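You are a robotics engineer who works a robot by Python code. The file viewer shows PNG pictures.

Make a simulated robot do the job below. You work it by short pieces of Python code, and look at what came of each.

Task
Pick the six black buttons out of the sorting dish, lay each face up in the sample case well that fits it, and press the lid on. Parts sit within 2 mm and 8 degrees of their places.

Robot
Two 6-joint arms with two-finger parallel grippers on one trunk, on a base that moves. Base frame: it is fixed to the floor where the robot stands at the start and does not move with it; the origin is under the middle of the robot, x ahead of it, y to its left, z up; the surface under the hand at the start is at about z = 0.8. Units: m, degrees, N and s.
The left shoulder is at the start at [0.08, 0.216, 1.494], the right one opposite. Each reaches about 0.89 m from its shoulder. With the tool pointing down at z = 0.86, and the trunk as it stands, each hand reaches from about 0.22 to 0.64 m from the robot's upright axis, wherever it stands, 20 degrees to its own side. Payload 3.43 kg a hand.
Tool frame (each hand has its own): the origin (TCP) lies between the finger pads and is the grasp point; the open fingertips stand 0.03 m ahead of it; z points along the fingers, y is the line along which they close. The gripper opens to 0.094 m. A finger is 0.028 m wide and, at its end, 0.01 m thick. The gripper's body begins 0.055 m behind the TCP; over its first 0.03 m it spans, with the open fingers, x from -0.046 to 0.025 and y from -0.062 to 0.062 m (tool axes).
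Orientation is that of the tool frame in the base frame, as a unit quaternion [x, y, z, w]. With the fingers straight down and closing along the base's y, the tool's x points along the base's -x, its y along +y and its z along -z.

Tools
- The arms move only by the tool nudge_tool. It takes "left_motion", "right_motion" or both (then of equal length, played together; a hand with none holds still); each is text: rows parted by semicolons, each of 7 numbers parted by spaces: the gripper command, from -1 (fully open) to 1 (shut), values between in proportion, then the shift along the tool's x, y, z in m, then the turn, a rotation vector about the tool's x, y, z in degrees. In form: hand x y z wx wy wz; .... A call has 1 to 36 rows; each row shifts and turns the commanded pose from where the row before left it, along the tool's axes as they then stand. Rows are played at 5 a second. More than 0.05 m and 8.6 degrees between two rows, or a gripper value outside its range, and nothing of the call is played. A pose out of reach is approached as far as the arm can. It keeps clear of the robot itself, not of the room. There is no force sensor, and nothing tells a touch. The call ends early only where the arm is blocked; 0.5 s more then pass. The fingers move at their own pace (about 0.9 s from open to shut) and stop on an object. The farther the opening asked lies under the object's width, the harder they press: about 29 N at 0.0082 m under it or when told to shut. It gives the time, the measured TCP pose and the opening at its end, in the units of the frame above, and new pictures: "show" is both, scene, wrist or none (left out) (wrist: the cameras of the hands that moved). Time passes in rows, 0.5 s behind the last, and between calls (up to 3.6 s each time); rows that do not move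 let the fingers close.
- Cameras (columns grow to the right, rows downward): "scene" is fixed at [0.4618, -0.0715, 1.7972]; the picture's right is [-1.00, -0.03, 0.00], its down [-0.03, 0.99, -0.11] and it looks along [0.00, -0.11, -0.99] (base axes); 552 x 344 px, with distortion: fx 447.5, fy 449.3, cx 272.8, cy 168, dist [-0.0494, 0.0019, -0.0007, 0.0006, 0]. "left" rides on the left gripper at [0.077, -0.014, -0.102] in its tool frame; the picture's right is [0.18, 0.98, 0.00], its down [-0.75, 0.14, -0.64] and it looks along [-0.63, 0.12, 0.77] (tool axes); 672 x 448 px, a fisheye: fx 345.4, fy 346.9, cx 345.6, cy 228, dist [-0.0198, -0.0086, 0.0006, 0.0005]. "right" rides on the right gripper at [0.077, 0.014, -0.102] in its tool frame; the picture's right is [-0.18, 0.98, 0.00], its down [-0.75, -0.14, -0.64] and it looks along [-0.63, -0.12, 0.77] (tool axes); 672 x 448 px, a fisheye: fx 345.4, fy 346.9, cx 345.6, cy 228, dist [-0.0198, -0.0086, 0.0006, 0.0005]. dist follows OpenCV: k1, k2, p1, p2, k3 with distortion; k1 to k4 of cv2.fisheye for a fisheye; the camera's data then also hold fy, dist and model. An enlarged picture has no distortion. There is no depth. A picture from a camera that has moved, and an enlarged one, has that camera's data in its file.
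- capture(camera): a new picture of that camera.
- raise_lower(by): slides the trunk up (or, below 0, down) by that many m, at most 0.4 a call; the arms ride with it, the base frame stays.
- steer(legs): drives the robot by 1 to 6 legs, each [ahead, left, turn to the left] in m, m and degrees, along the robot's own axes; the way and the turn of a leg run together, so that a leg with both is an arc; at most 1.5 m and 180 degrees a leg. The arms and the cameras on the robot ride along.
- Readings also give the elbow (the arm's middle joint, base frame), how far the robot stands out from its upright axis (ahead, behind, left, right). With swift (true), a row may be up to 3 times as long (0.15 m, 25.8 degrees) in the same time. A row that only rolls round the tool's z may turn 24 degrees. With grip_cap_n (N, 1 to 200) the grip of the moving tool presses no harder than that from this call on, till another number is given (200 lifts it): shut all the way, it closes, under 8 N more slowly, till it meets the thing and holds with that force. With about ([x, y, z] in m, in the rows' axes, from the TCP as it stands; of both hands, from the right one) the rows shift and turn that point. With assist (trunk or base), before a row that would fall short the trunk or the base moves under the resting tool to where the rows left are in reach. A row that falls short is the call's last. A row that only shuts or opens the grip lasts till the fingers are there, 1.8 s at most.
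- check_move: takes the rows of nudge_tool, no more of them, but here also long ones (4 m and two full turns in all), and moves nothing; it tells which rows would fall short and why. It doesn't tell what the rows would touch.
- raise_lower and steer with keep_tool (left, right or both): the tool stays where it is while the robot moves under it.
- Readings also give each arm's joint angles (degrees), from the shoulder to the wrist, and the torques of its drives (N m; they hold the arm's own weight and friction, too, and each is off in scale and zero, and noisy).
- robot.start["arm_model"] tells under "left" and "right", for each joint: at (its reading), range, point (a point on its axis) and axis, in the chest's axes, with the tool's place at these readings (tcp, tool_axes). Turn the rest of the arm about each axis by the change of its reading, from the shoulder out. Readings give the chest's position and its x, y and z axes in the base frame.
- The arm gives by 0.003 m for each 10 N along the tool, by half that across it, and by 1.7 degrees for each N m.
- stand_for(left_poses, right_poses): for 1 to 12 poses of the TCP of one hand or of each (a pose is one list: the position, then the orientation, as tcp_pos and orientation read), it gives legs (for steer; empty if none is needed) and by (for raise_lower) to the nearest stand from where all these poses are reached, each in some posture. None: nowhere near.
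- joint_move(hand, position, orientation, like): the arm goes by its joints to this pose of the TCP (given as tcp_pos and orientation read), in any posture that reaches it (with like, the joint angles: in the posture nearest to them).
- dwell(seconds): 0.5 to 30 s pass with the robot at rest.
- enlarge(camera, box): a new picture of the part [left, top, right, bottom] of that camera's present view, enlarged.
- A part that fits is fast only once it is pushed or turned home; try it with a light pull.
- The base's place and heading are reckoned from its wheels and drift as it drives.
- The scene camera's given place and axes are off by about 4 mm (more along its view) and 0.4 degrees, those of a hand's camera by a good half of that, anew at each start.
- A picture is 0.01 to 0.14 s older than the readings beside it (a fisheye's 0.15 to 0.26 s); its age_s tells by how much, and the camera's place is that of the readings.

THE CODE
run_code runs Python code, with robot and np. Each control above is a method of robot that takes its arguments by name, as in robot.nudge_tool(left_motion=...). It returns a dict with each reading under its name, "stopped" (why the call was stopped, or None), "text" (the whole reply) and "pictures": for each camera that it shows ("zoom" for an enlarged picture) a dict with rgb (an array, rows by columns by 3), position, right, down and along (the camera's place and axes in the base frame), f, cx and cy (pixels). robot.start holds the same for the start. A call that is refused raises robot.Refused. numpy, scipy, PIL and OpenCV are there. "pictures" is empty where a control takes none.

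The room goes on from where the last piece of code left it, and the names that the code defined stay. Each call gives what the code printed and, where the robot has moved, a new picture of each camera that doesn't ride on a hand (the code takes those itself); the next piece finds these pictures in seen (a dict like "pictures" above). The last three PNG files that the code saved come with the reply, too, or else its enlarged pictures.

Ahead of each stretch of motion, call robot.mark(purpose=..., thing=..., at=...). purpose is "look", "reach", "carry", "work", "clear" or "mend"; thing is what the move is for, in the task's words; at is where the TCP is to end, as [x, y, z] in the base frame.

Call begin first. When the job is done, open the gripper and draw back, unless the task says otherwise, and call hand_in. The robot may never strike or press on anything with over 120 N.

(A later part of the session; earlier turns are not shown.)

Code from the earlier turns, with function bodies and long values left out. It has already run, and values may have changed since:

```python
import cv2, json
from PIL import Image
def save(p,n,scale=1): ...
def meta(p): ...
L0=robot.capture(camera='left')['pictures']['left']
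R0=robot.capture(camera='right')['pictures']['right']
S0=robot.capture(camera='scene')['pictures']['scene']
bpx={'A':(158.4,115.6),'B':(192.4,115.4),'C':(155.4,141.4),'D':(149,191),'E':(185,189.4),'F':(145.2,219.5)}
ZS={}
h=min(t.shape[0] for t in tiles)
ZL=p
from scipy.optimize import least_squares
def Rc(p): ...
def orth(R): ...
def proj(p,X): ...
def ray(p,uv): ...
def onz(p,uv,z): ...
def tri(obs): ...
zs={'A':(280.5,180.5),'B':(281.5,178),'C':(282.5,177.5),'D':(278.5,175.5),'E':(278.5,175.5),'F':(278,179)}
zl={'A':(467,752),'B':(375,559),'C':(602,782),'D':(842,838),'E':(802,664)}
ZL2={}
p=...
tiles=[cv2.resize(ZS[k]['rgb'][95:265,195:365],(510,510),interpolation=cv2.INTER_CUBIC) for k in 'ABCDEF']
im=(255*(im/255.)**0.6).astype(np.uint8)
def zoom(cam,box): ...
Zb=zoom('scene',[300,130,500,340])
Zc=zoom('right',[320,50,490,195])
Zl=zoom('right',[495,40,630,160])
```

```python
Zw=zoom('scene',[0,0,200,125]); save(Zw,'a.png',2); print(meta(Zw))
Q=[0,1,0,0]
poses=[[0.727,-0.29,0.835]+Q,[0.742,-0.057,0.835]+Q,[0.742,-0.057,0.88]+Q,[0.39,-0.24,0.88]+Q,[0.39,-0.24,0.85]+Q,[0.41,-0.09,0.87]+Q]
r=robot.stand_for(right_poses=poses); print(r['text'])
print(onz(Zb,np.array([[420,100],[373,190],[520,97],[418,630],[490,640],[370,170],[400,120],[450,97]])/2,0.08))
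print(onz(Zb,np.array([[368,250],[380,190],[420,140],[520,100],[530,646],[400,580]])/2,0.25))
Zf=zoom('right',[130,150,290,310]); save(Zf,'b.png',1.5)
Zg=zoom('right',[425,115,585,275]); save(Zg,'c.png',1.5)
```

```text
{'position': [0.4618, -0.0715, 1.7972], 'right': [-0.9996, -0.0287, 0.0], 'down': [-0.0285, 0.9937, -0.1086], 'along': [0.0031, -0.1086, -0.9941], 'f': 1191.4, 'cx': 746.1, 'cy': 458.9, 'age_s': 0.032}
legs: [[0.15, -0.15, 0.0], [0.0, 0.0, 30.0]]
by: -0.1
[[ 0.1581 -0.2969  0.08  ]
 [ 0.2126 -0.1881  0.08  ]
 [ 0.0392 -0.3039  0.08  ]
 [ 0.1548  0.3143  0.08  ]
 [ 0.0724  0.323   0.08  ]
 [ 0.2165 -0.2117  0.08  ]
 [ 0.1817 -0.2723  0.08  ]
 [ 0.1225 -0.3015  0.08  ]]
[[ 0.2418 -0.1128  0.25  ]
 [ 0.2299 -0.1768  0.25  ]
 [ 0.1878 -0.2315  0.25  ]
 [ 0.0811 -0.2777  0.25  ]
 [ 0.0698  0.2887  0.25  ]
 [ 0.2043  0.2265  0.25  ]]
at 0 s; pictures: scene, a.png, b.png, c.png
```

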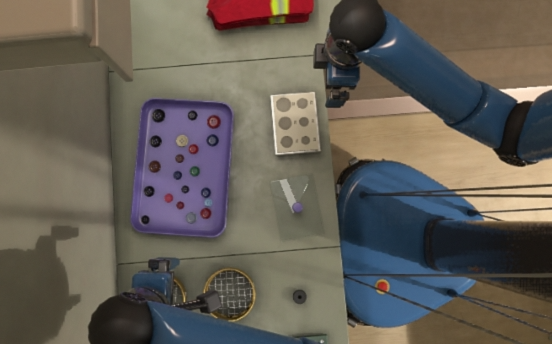

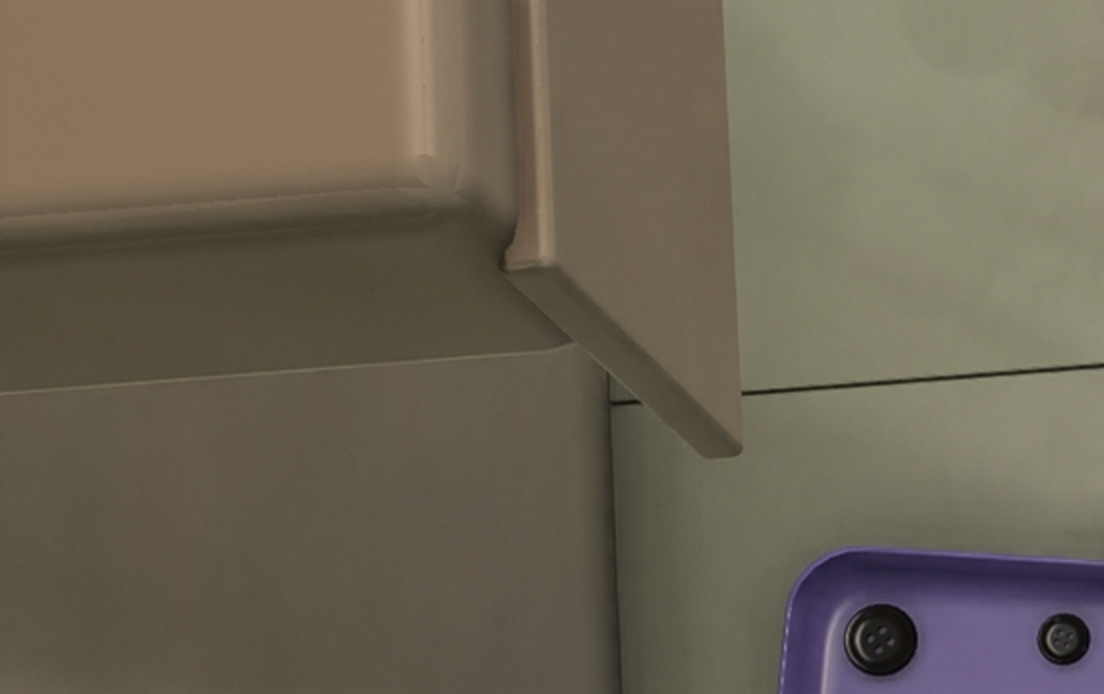

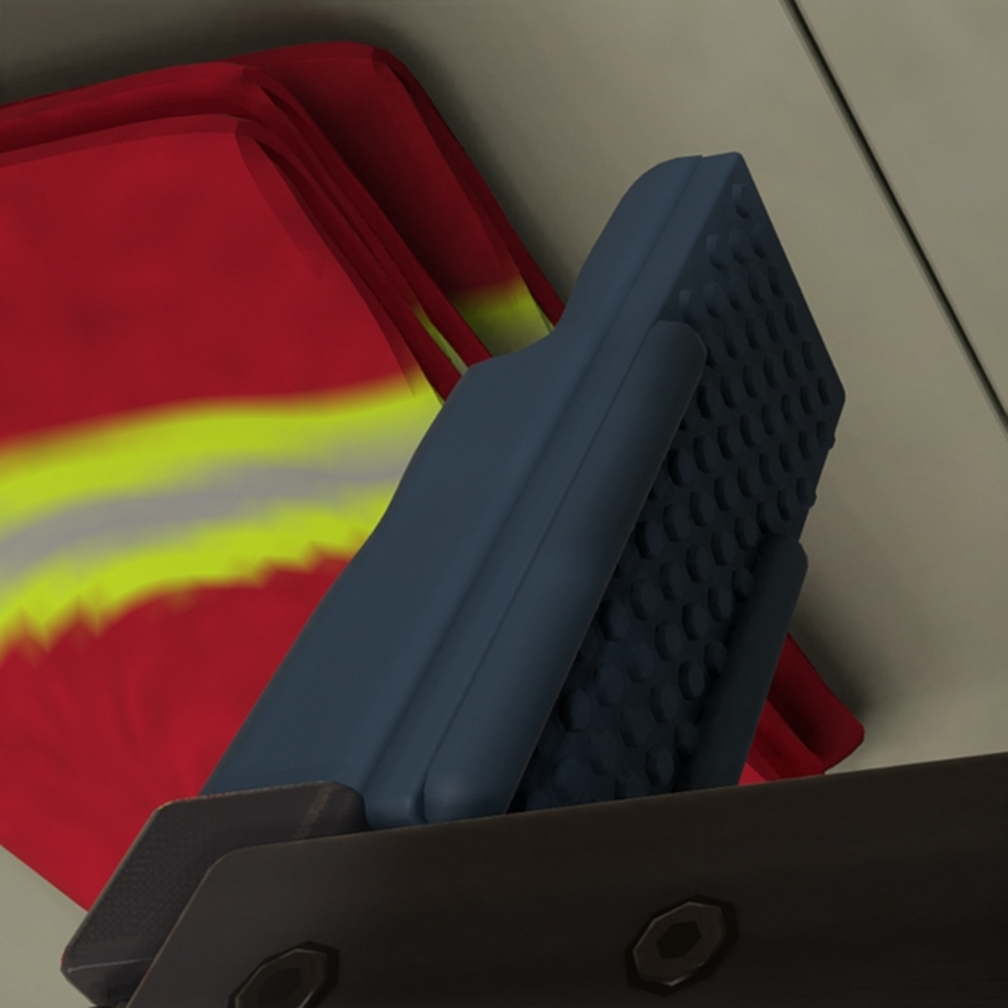

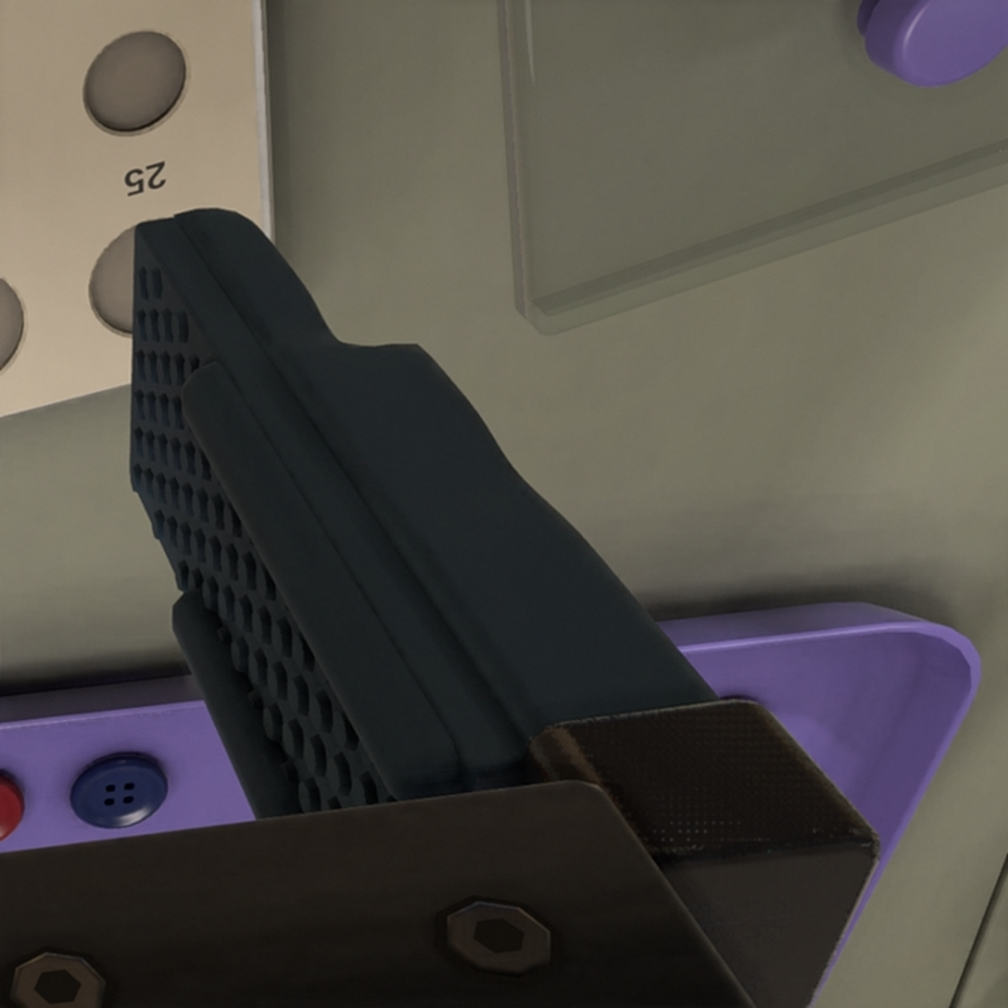

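```python
def warp(p,O,ax,ay,nx,ny,res):
    g=np.mgrid[0:ny,0:nx]; X=np.array(O)+g[1][...,None]*res*np.array(ax)+g[0][...,None]*res*np.array(ay)
    uv=proj(p,X.reshape(-1,3)).reshape(ny,nx,2).astype(np.float32)
    return cv2.remap(p['rgb'],uv[...,0],uv[...,1],cv2.INTER_CUBIC)
n=np.array([0.9946,0.1033,0]);t=np.array([-0.1033,0.9946,0])
O=n*0.803+t*0.7+np.array([0,0,1.3])
ims=[warp(p,O,-t,[0,0,-1],1100,370,0.0015) for p in (S0,L0,R0)]
Image.fromarray(np.vstack(ims)).save('a.png')
ims=[warp(p,[0.9,0.7,0.805],[0,-1,0],[-1,0,0],1000,450,0.0015) for p in (S0,L0,R0)]
Image.fromarray(np.vstack(ims)).save('b.png')
```

```text
at 0 s; pictures: a.png, b.png
```

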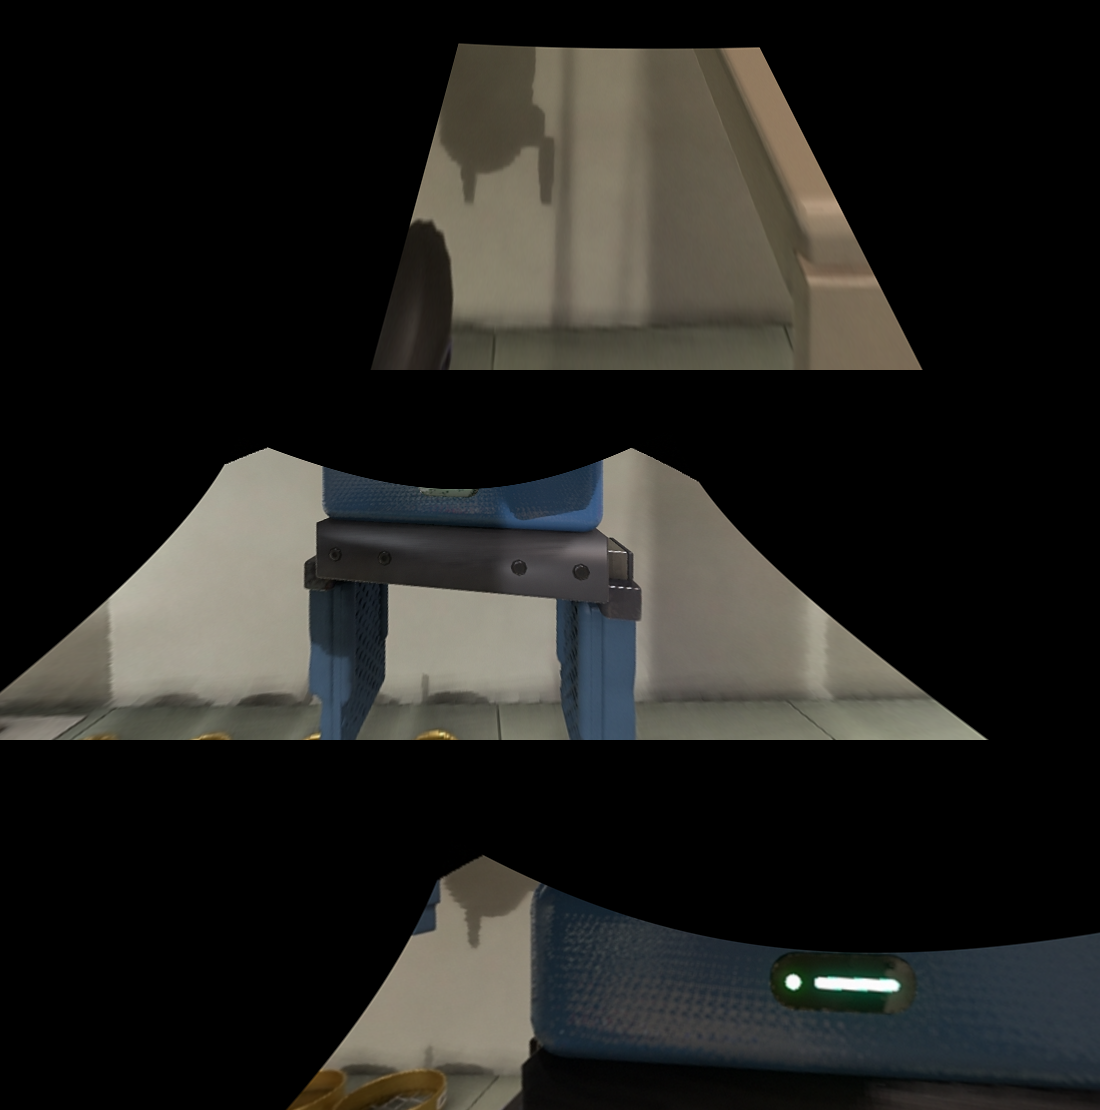

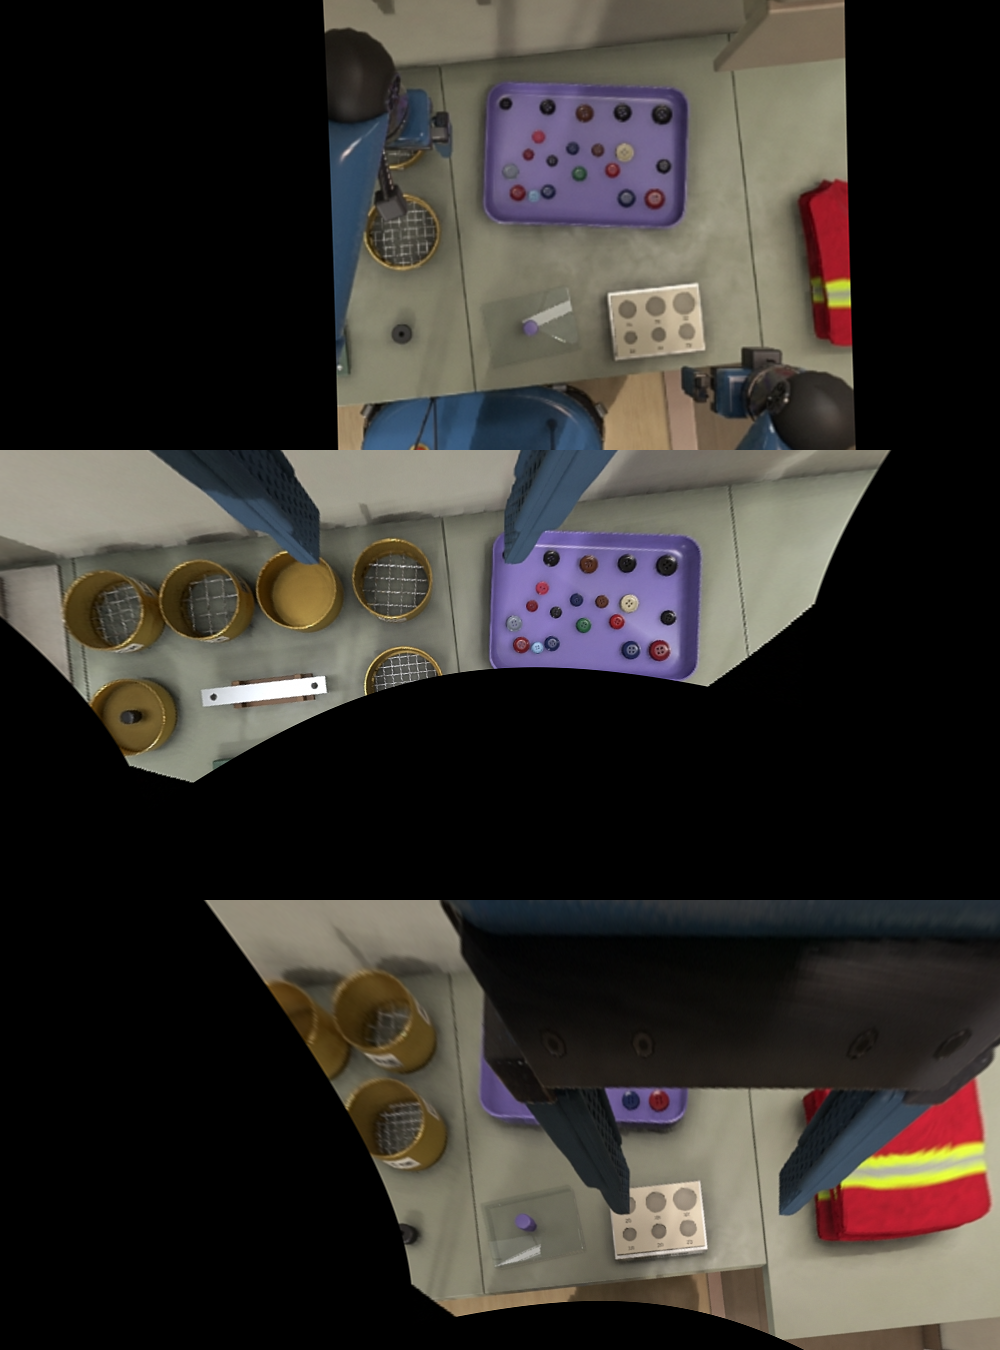

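```python
from scipy.ndimage import map_coordinates, gaussian_filter1d
def look_at(cam,P,X,half):
    u,v=proj(P,X)[0]
    hx=half*(1.6 if cam=='scene' else 1); H,W=P['rgb'].shape[:2]
    return zoom(cam,[max(0,u-hx),max(0,v-half),min(W,u+hx),min(H,v+half)])
def samp(p,X,ch=None):
    uv=proj(p,X.reshape(-1,3))
    g=p['rgb'].astype(float); g=g.mean(2) if ch is None else g@np.array(ch)
    return map_coordinates(g,[uv[:,1],uv[:,0]],order=1,cval=np.nan).reshape(X.shape[:-1])
def circ_edges(p,c,r,dr=0.002,sign=1,na=90,ch=None,angs=None,step=0.00004,sig=2.5):
    a=np.linspace(0,2*np.pi,na,endpoint=False) if angs is None else np.radians(angs)
    rr=np.arange(r-dr,r+dr,step)
    X=np.array(c)+np.stack([np.cos(a)[:,None]*rr,np.sin(a)[:,None]*rr,np.zeros((len(a),len(rr)))],-1)
    I=samp(p,X,ch); ok=~np.isnan(I).any(1); I=np.nan_to_num(I)
    G=gaussian_filter1d(I,sig,axis=1,order=1)*sign
    j=G.argmax(1); s=G.max(1)
    P=X[np.arange(len(a)),j]
    ok&=(j>1)&(j<len(rr)-2)
    return P[ok],s[ok]
def fit_circ(P,r0=None):
    c0=P[:,:2].mean(0); 
    if r0 is None:
        f=lambda x:(np.hypot(P[:,0]-x[0],P[:,1]-x[1])-x[2])*1000
        s=least_squares(f,[*c0,np.hypot(*(P[:,:2]-c0).T).mean()],loss='cauchy',f_scale=0.1,x_scale=0.001); x=s.x
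    else:
        f=lambda x:(np.hypot(P[:,0]-x[0],P[:,1]-x[1])-r0)*1000
        s=least_squares(f,c0,loss='cauchy',f_scale=0.1,x_scale=0.001); x=np.r_[s.x,r0]
    return np.array([x[0],x[1],P[0,2]]),x[2],s.fun
def find_circ(p,c,r,dr=0.003,**k):
    for d in (dr,min(dr,0.0012)):
        P,s=circ_edges(p,c,r,d,**k); c,r,e=fit_circ(P)
    return c,r,P[np.abs(e)<0.25],float(np.median(np.abs(e)))
def top(p,c,half,res=0.0001):
    N=int(2*half/res); return warp(p,[c[0]+half,c[1]+half,c[2]],[0,-1,0],[-1,0,0],N,N,res)
wpx={32:(283.7,104.7),28:(284.8,123.2),25:(286.5,141.8),23:(302.3,103.3),20:(303.8,121.6),18:(305.5,140.1)}
wr={32:(344,909),28:(600,843),23:(277,670),20:(553,593),18:(843,510)}
WS={};WR={};well0={}
for k in wpx:
    X=onz(S0,wpx[k],0.83)[0]
    WS[k]=look_at('scene',S0,X,20)
    c,r,P,e=find_circ(WS[k],X,k/2000+0.0005)
    out=[k,c,round(r*2000,2),len(P),round(e,3)]
    if k in wr:
        X2=onz(Zc,np.array(wr[k])/1.8,0.83)[0]
        WR[k]=look_at('right',R0,X2,30)
        c2,r2,P2,e2=find_circ(WR[k],X2,k/2000+0.0005)
        out+=[c2,round(r2*2000,2),len(P2),round(e2,3),tri([(WS[k],proj(WS[k],c)),(WR[k],proj(WR[k],c2))])]
    well0[k]=c
    print(*out)
Image.fromarray(np.vstack([np.hstack([WR[32]['rgb'],WR[28]['rgb']]),np.hstack([WR[20]['rgb'],WR[18]['rgb']])])).save('a.png')
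for k,d in zip('ABCDEF',(32,23,28,25,18,20)):
    X=onz(ZS[k],zs[k],0.816)[0]; c,r,P,e=find_circ(ZS[k],X,d/2000); print(k,c,round(r*2000,2),len(P),round(e,3))
Ls=zoom('scene',[255,168,345,244]); save(Ls,'b.png',2)
Cs=zoom('scene',[255,86,335,160]); save(Cs,'c.png',2)
```

```text
32 [ 0.4452 -0.3177  0.83  ] 32.67 86 0.031 [ 0.4392 -0.3258  0.83  ] 31.97 82 0.034 (array([ 0.4459, -0.3237,  0.8156]), [0.0025, 0.0025])
28 [ 0.4407 -0.2766  0.83  ] 28.76 75 0.038 [ 0.4349 -0.2855  0.83  ] 28.1 77 0.033 (array([ 0.4415, -0.2818,  0.815 ]), [0.0023, 0.0023])
25 [ 0.4362 -0.2354  0.83  ] 25.82 62 0.044
23 [ 0.404  -0.3222  0.83  ] 23.77 86 0.039 [ 0.3989 -0.3301  0.83  ] 23.26 82 0.009 (array([ 0.4041, -0.3284,  0.8145]), [0.0023, 0.0023])
20 [ 0.3995 -0.2811  0.83  ] 20.87 72 0.033 [ 0.3946 -0.2898  0.83  ] 20.37 80 0.032 (array([ 0.3997, -0.2864,  0.8138]), [0.0021, 0.0021])
18 [ 0.3952 -0.2402  0.83  ] 19.53 67 0.096 [ 0.3903 -0.2496  0.83  ] 18.45 77 0.004 (array([ 0.3953, -0.2443,  0.8138]), [0.0017, 0.0017])
A [ 0.725  -0.2889  0.816 ] 31.17 83 0.057
B [ 0.6481 -0.2915  0.816 ] 22.38 90 0.039
C [ 0.7278 -0.2306  0.816 ] 27.26 90 0.029
D [ 0.7358 -0.1194  0.816 ] 24.33 90 0.032
E [ 0.6563 -0.1263  0.816 ] 17.47 89 0.038
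F [ 0.7412 -0.0573  0.816 ] 19.46 90 0.033
at 0 s; pictures: a.png, b.png, c.png
```

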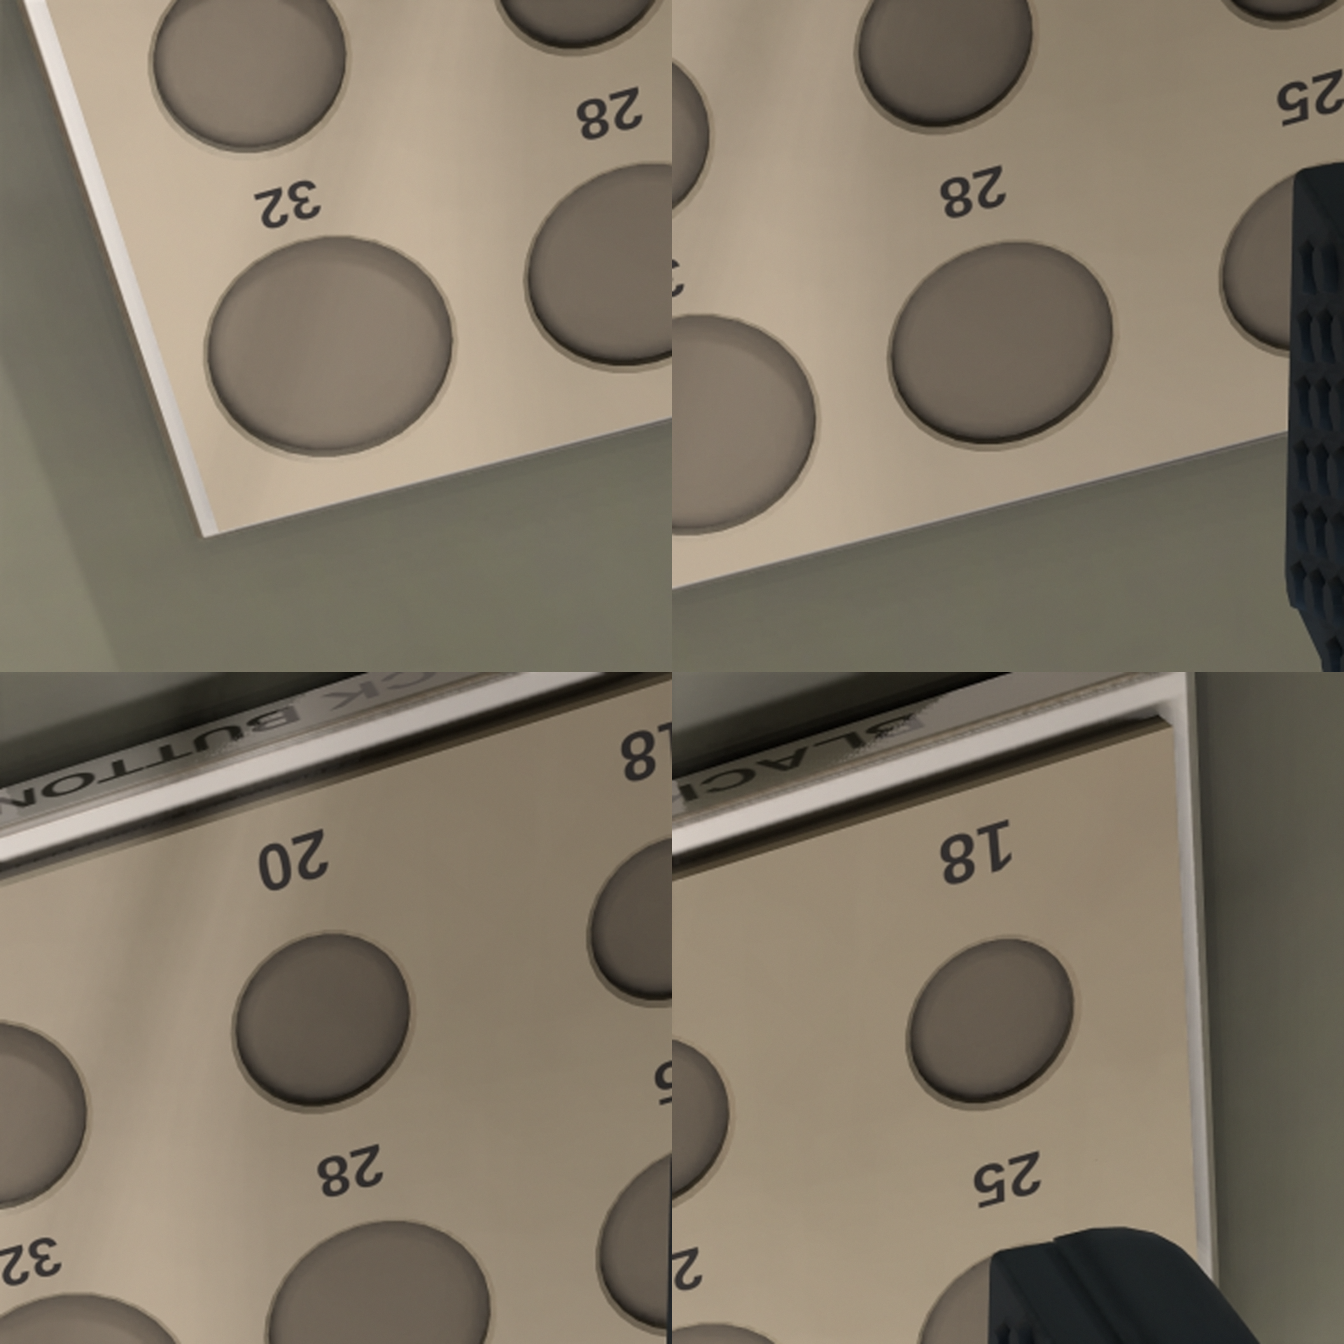

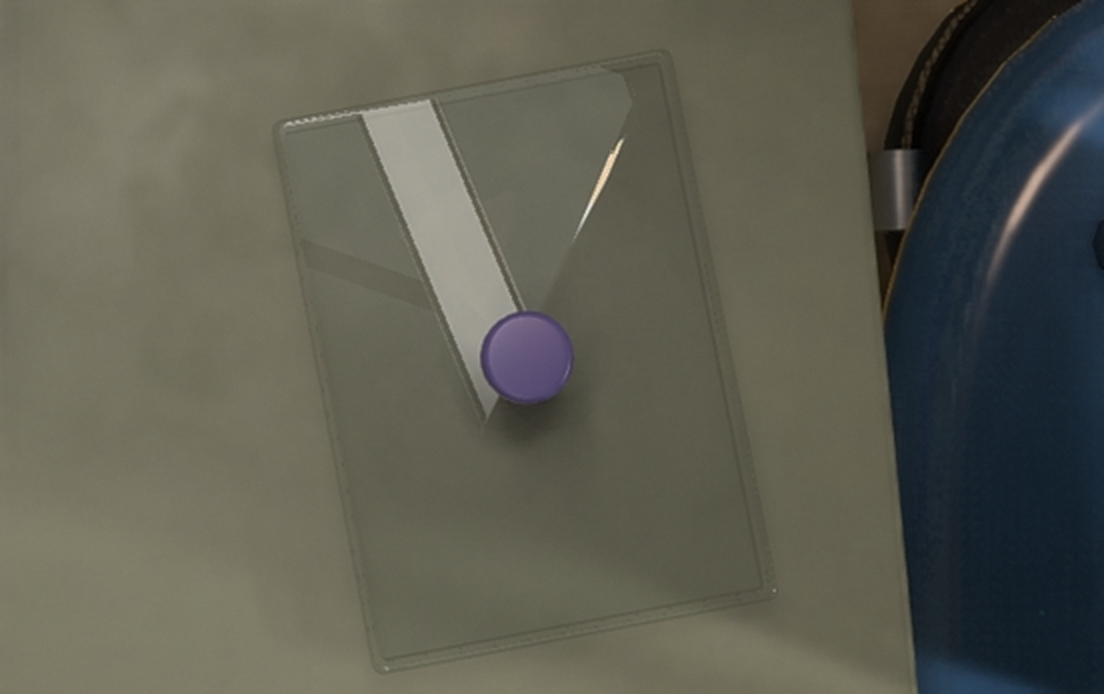

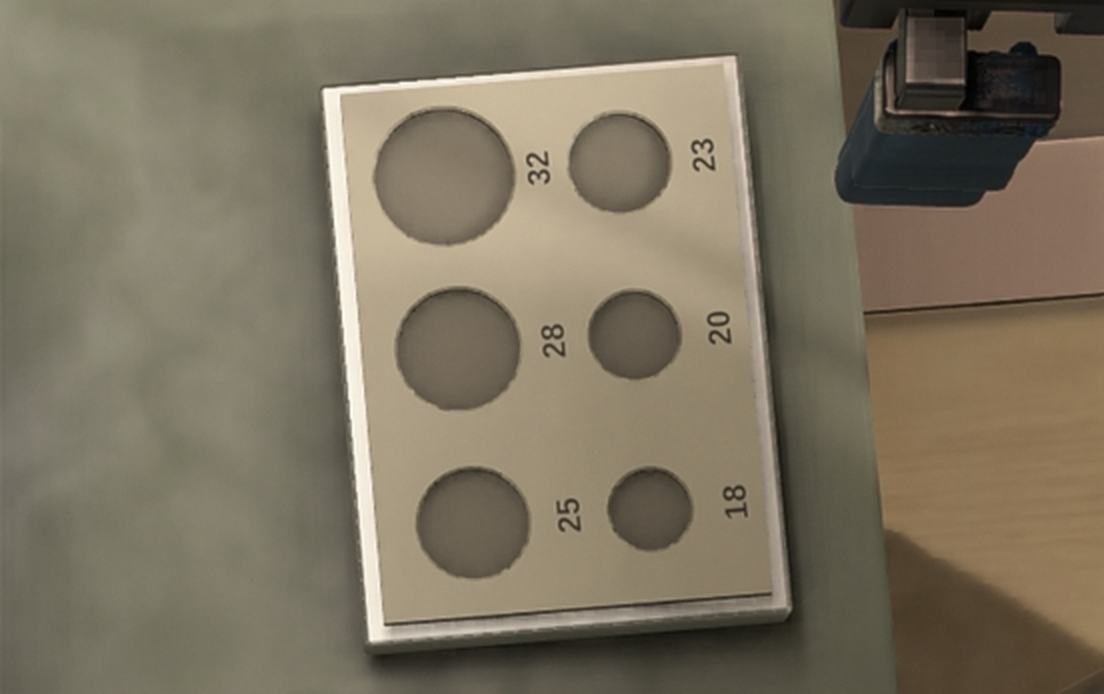

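```python
print('knob top',tri([(Ls,(527/2,357/2)),(Zl,(540/1.8,759/1.8))]))
Z1=zoom('scene',[185,255,285,330]); Z2=zoom('left',[320,0,470,190]); Z3=zoom('right',[590,140,672,300])
save(Z1,'a.png',1.5); 
for z in (0.83,0.85,0.87):
    c=onz(Z1,[252,182],z)[0]
    ims=[top(p,c,0.09,0.0005) for p in (Z1,Z2,Z3)]
    if z==0.83: rows=[]
    rows.append(np.hstack(ims))
Image.fromarray(np.vstack(rows)).save('b.png')
```

```text
knob top (array([ 0.4103, -0.0949,  0.8225]), [0.0014, 0.0014])
at 0 s; pictures: a.png, b.png
```

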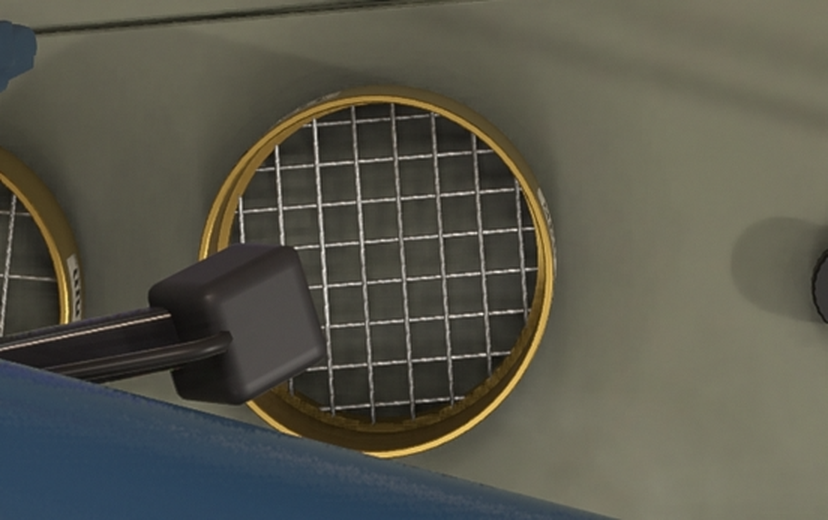

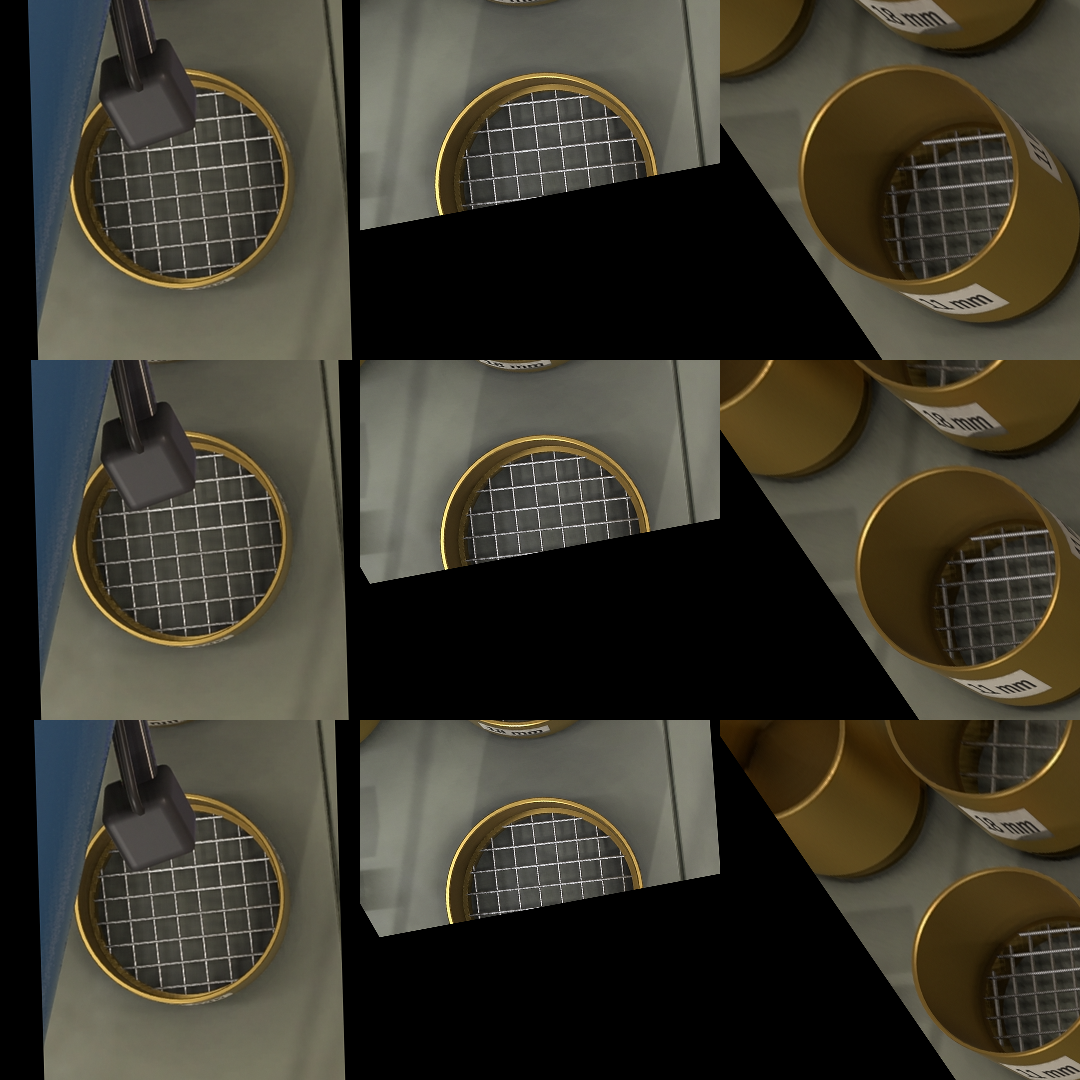

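```python
robot.mark(purpose='reach',thing='black buttons in the sorting dish',at=[0.355,-0.339,0.892])
r=robot.raise_lower(by=-0.13); print(r['text']); st1=r
R1=robot.capture(camera='right')['pictures']['right']; print(meta(R1)); save(R1,'a.png',1.5)
```

```text
clock: 2.1
left_tcp_pos: [0.6267, 0.0539, 0.9506]
left_orientation: [0.0, 1.0, 0.0, -0.001]
left_grip_width: 0.0941
left_joint angles: [-16.5, 38.5, 0.0, 67.6, 0.0, -106.1, 16.5]
left_joint torques: [0.75, 20.12, -0.13, 6.43, -0.02, -0.08, -0.04]
left_elbow: [0.3245, 0.1446, 1.1028]
right_tcp_pos: [0.3544, -0.3361, 0.8925]
right_orientation: [0.0, 1.0, 0.0, 0.001]
right_grip_width: 0.0941
right_joint angles: [23.9, -6.6, 0.0, 121.2, 0.1, -114.5, -23.7]
right_joint torques: [-0.56, 6.33, -0.22, 9.02, 0.01, 0.03, -0.03]
right_elbow: [0.0755, -0.2141, 0.9955]
trunk travel left (down, up): [-0.695, 0.145]
robot x, y, heading: [-0.003, -0.0013, -0.1]
stands out: [0.674, 0.333, 0.304, 0.399]
chest position: [0.0015, -0.0014, 1.3644]
chest axes: [[1.0, 0.0, -0.0001], [0.0, 1.0, 0.0], [0.0001, 0.0, 1.0]]
{'position': [0.2774, -0.3224, 0.9952], 'right': [0.1853, 0.9827, 0.0006], 'down': [0.7523, -0.1423, 0.6432], 'along': [0.6323, -0.1187, -0.7656], 'f': 345.4, 'cx': 345.6, 'cy': 228.0, 'fy': 346.9, 'dist': [-0.0198, -0.0086, 0.0006, 0.0005], 'model': 'fisheye', 'age_s': 0.2}
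at 2 s; pictures: scene, a.png
```

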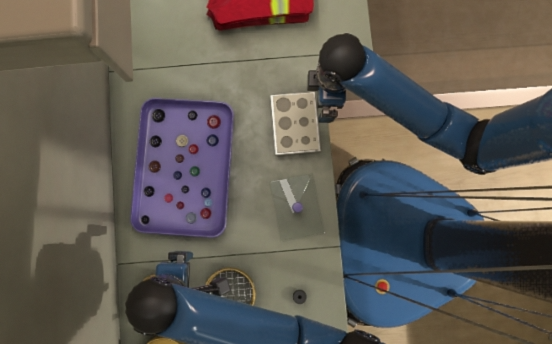

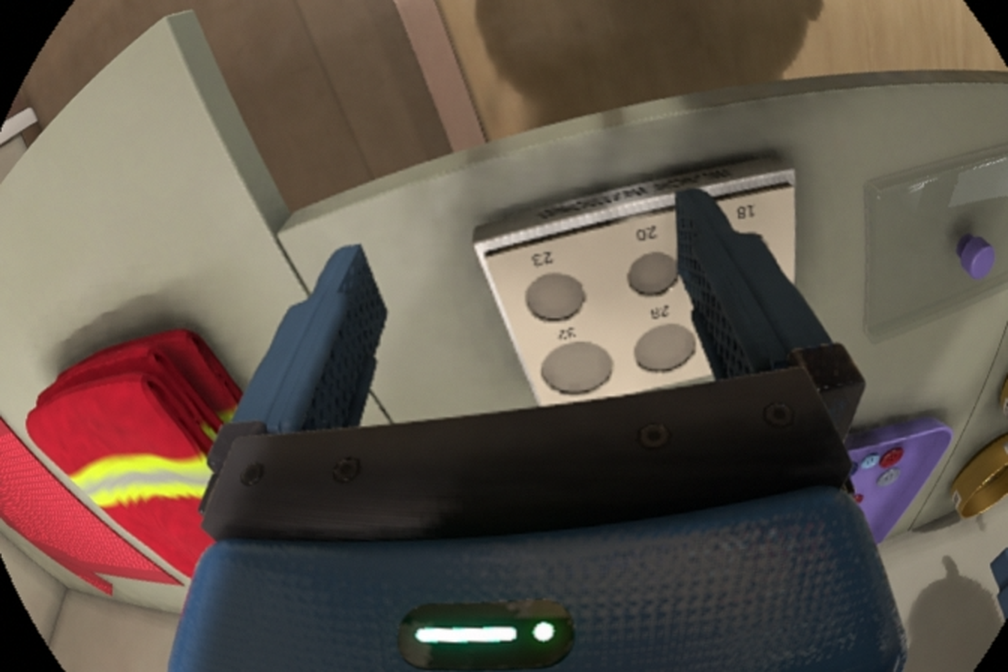

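```python
L1=robot.capture(camera='left')['pictures']['left']; print(meta(L1))
WR1={k:look_at('right',R1,well0[k]+[0,-0.006,-0.01],40) for k in (32,28,23,20)}
for k in WR1:
    c,r_,P,e=find_circ(WR1[k],onz(R0,proj(R0,well0[k]+[-0.0055,-0.0085,0]),0.82)[0],k/2000+0.0005); print(k,c,r_*2000,len(P),e)
Zc1=zoom('right',[305,90,545,290]); Zl1=zoom('right',[560,90,672,240]); save(Zl1,'b.png',1.6)
Zc1a=zoom('right',[305,135,375,205]); save(Zc1a,'c.png',1.5)
ZF1=look_at('left',L1,[0.738,-0.075,0.81],60); save(ZF1,'a.png',1.6)
ZD1=zoom('left',[20,30,230,240])
```

```text
{'position': [0.5501, 0.0382, 1.0526], 'right': [-0.184, 0.9829, 0.001], 'down': [0.7548, 0.1406, 0.6406], 'along': [0.6296, 0.1186, -0.7678], 'f': 345.4, 'cx': 345.6, 'cy': 228.0, 'fy': 346.9, 'dist': [-0.0198, -0.0086, 0.0006, 0.0005], 'model': 'fisheye', 'age_s': 0.227}
32 [ 0.4435 -0.3255  0.82  ] 33.12550520194989 84 0.03954842473035368
28 [ 0.439  -0.2838  0.82  ] 29.153167025591387 83 0.0388836468297642
23 [ 0.4018 -0.33    0.82  ] 24.08793975031375 88 0.005524141232876763
20 [ 0.3972 -0.2883  0.82  ] 21.120158045282402 73 0.006495416050735121
at 2 s; pictures: b.png, c.png, a.png
```

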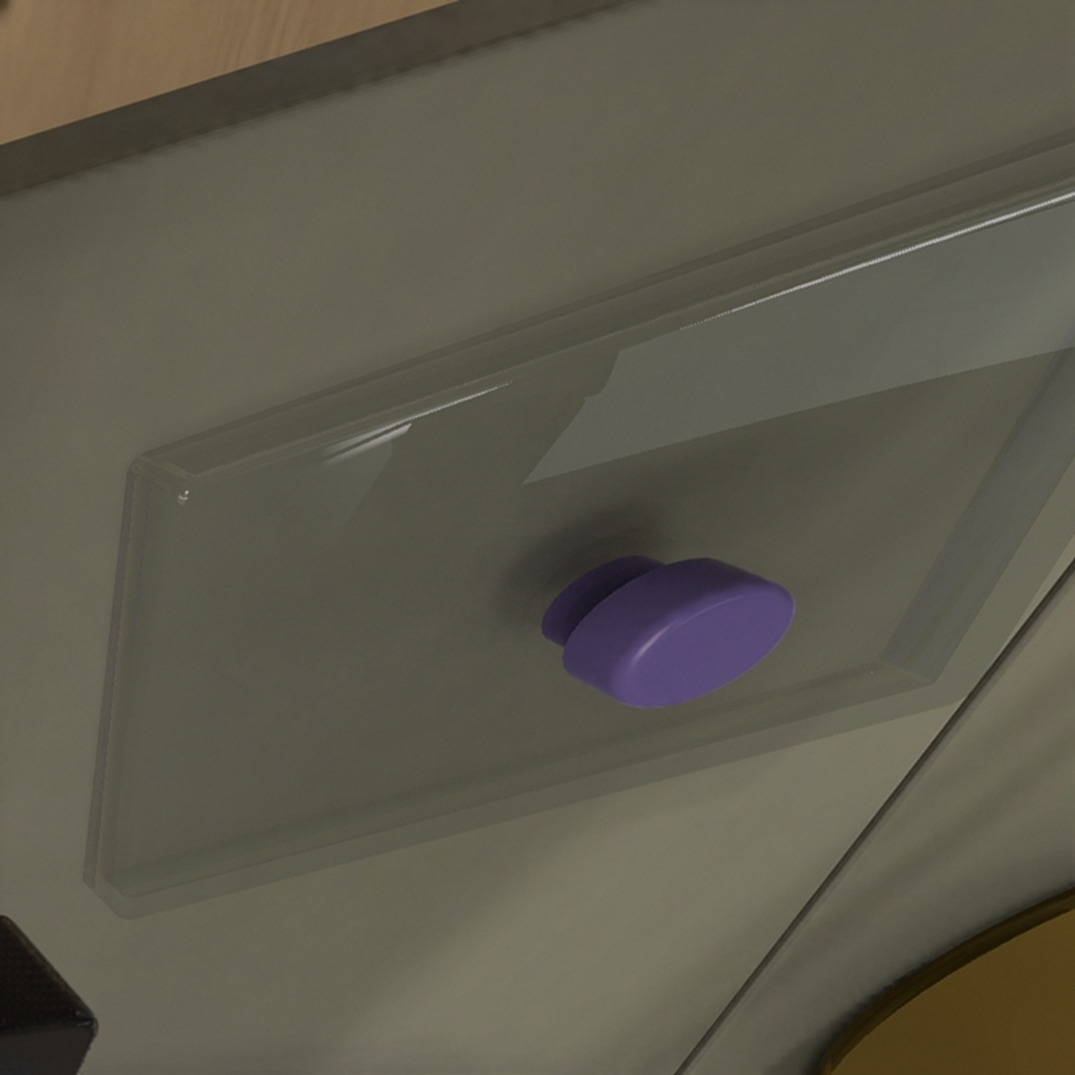

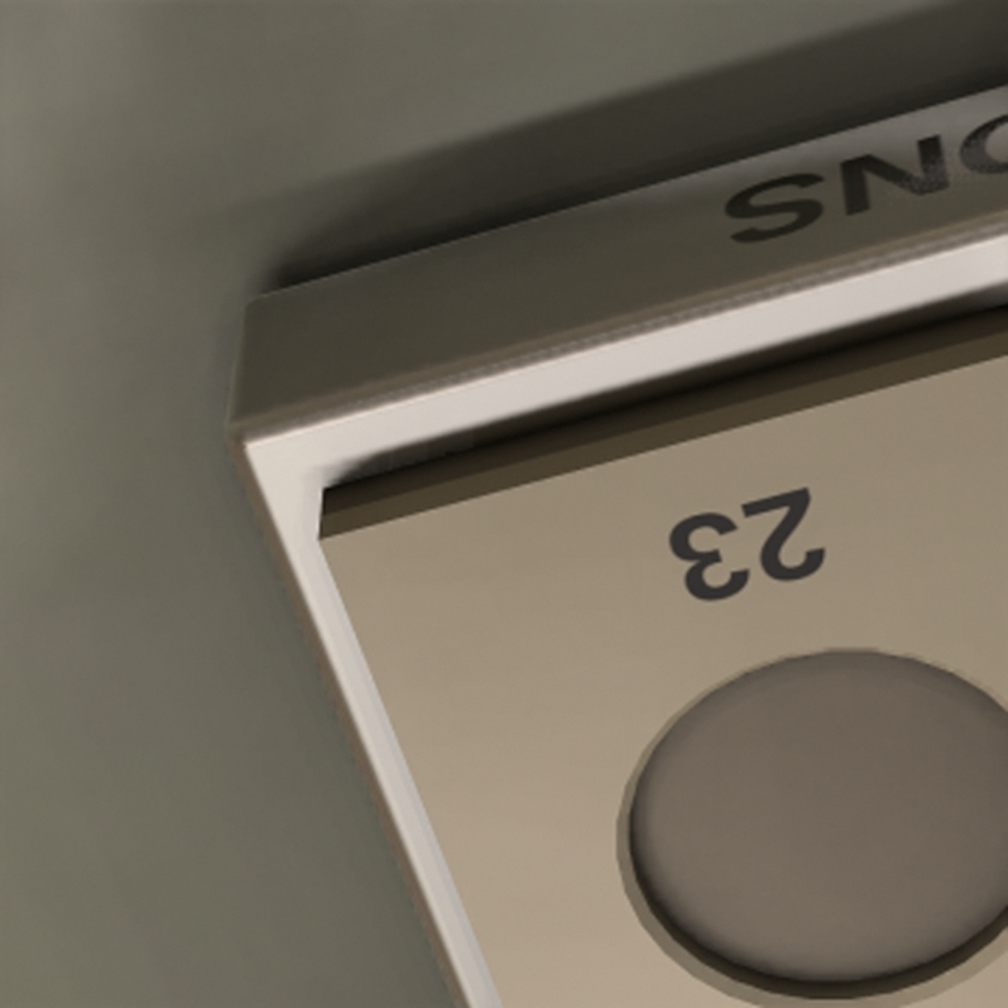

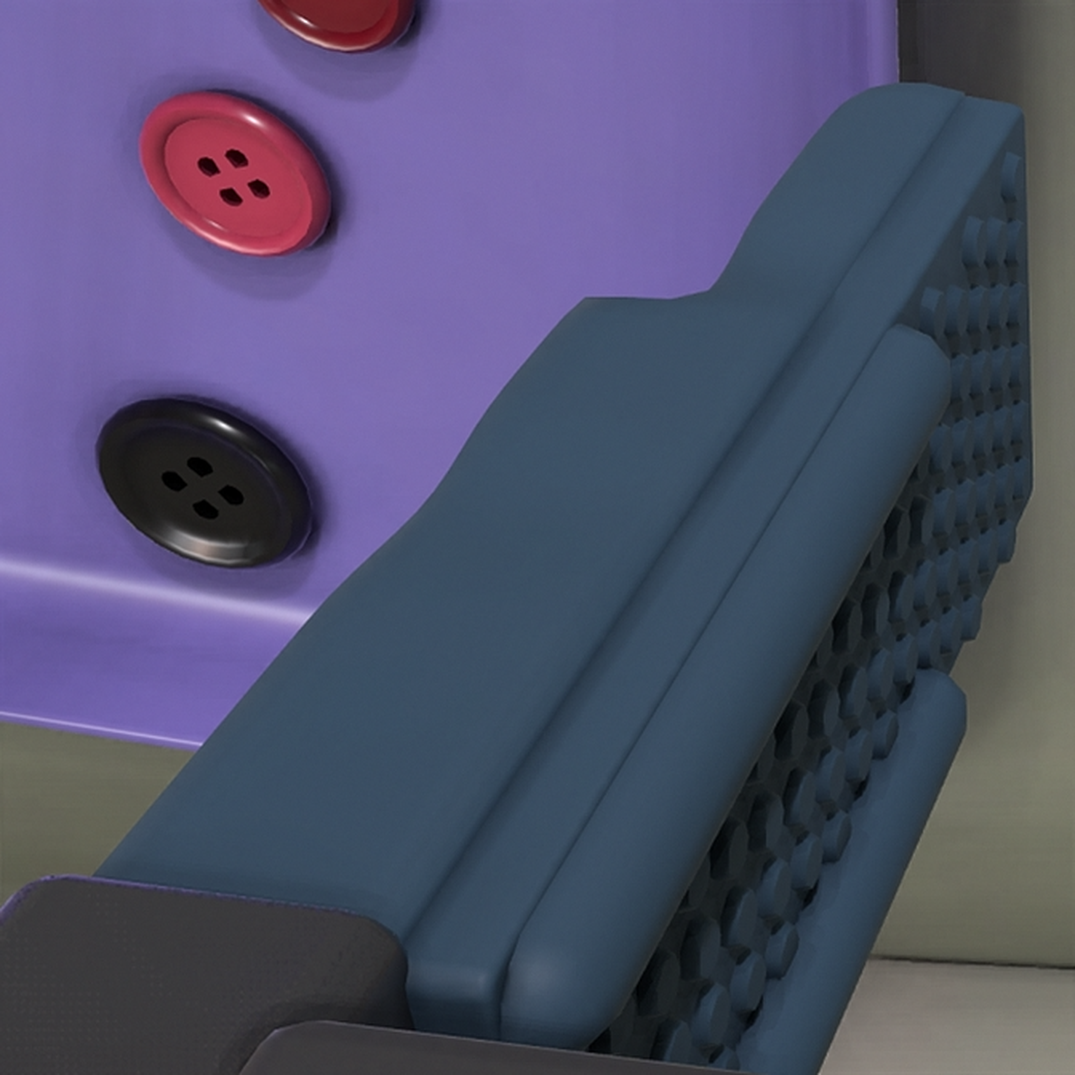

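```python
robot.mark(purpose='reach',thing='black buttons in the sorting dish',at=[0.461,-0.163,0.892])
r=robot.steer(legs=[[0,0,24]]); print(r['text']); st2=r
R2=robot.capture(camera='right')['pictures']['right']; print(meta(R2)); save(R2,'a.png',1.5)
```

```text
clock: 3.6
left_tcp_pos: [0.5458, 0.312, 0.9507]
left_orientation: [-0.212, 0.977, -0.001, 0.001]
left_grip_width: 0.0941
left_joint angles: [-16.4, 38.4, 0.0, 67.9, 0.1, -106.2, 16.4]
left_joint torques: [-0.64, 20.61, 0.44, 6.97, 0.07, 0.01, 0.05]
left_elbow: [0.2356, 0.2663, 1.1045]
right_tcp_pos: [0.4616, -0.1574, 0.8926]
right_orientation: [-0.212, 0.977, 0.0, 0.0]
right_grip_width: 0.0941
right_joint angles: [23.8, -6.6, 0.0, 121.1, 0.0, -114.5, -23.7]
right_joint torques: [-0.04, 7.15, -0.29, 9.37, -0.06, -0.08, -0.02]
right_elbow: [0.1565, -0.1628, 0.9997]
trunk travel left (down, up): [-0.695, 0.145]
robot x, y, heading: [0.003, 0.0046, 24.6]
stands out: [0.674, 0.38, 0.365, 0.398]
chest position: [0.0002, 0.0013, 1.363]
chest axes: [[0.9097, 0.4152, -0.0004], [-0.4152, 0.9097, -0.0012], [-0.0001, 0.0012, 1.0]]
{'position': [0.387, -0.1767, 0.9941], 'right': [-0.2374, 0.9714, -0.0018], 'down': [0.7454, 0.1832, 0.6409], 'along': [0.623, 0.1508, -0.7676], 'f': 345.4, 'cx': 345.6, 'cy': 228.0, 'fy': 346.9, 'dist': [-0.0198, -0.0086, 0.0006, 0.0005], 'model': 'fisheye', 'age_s': 0.196}
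at 4 s; pictures: scene, a.png
```

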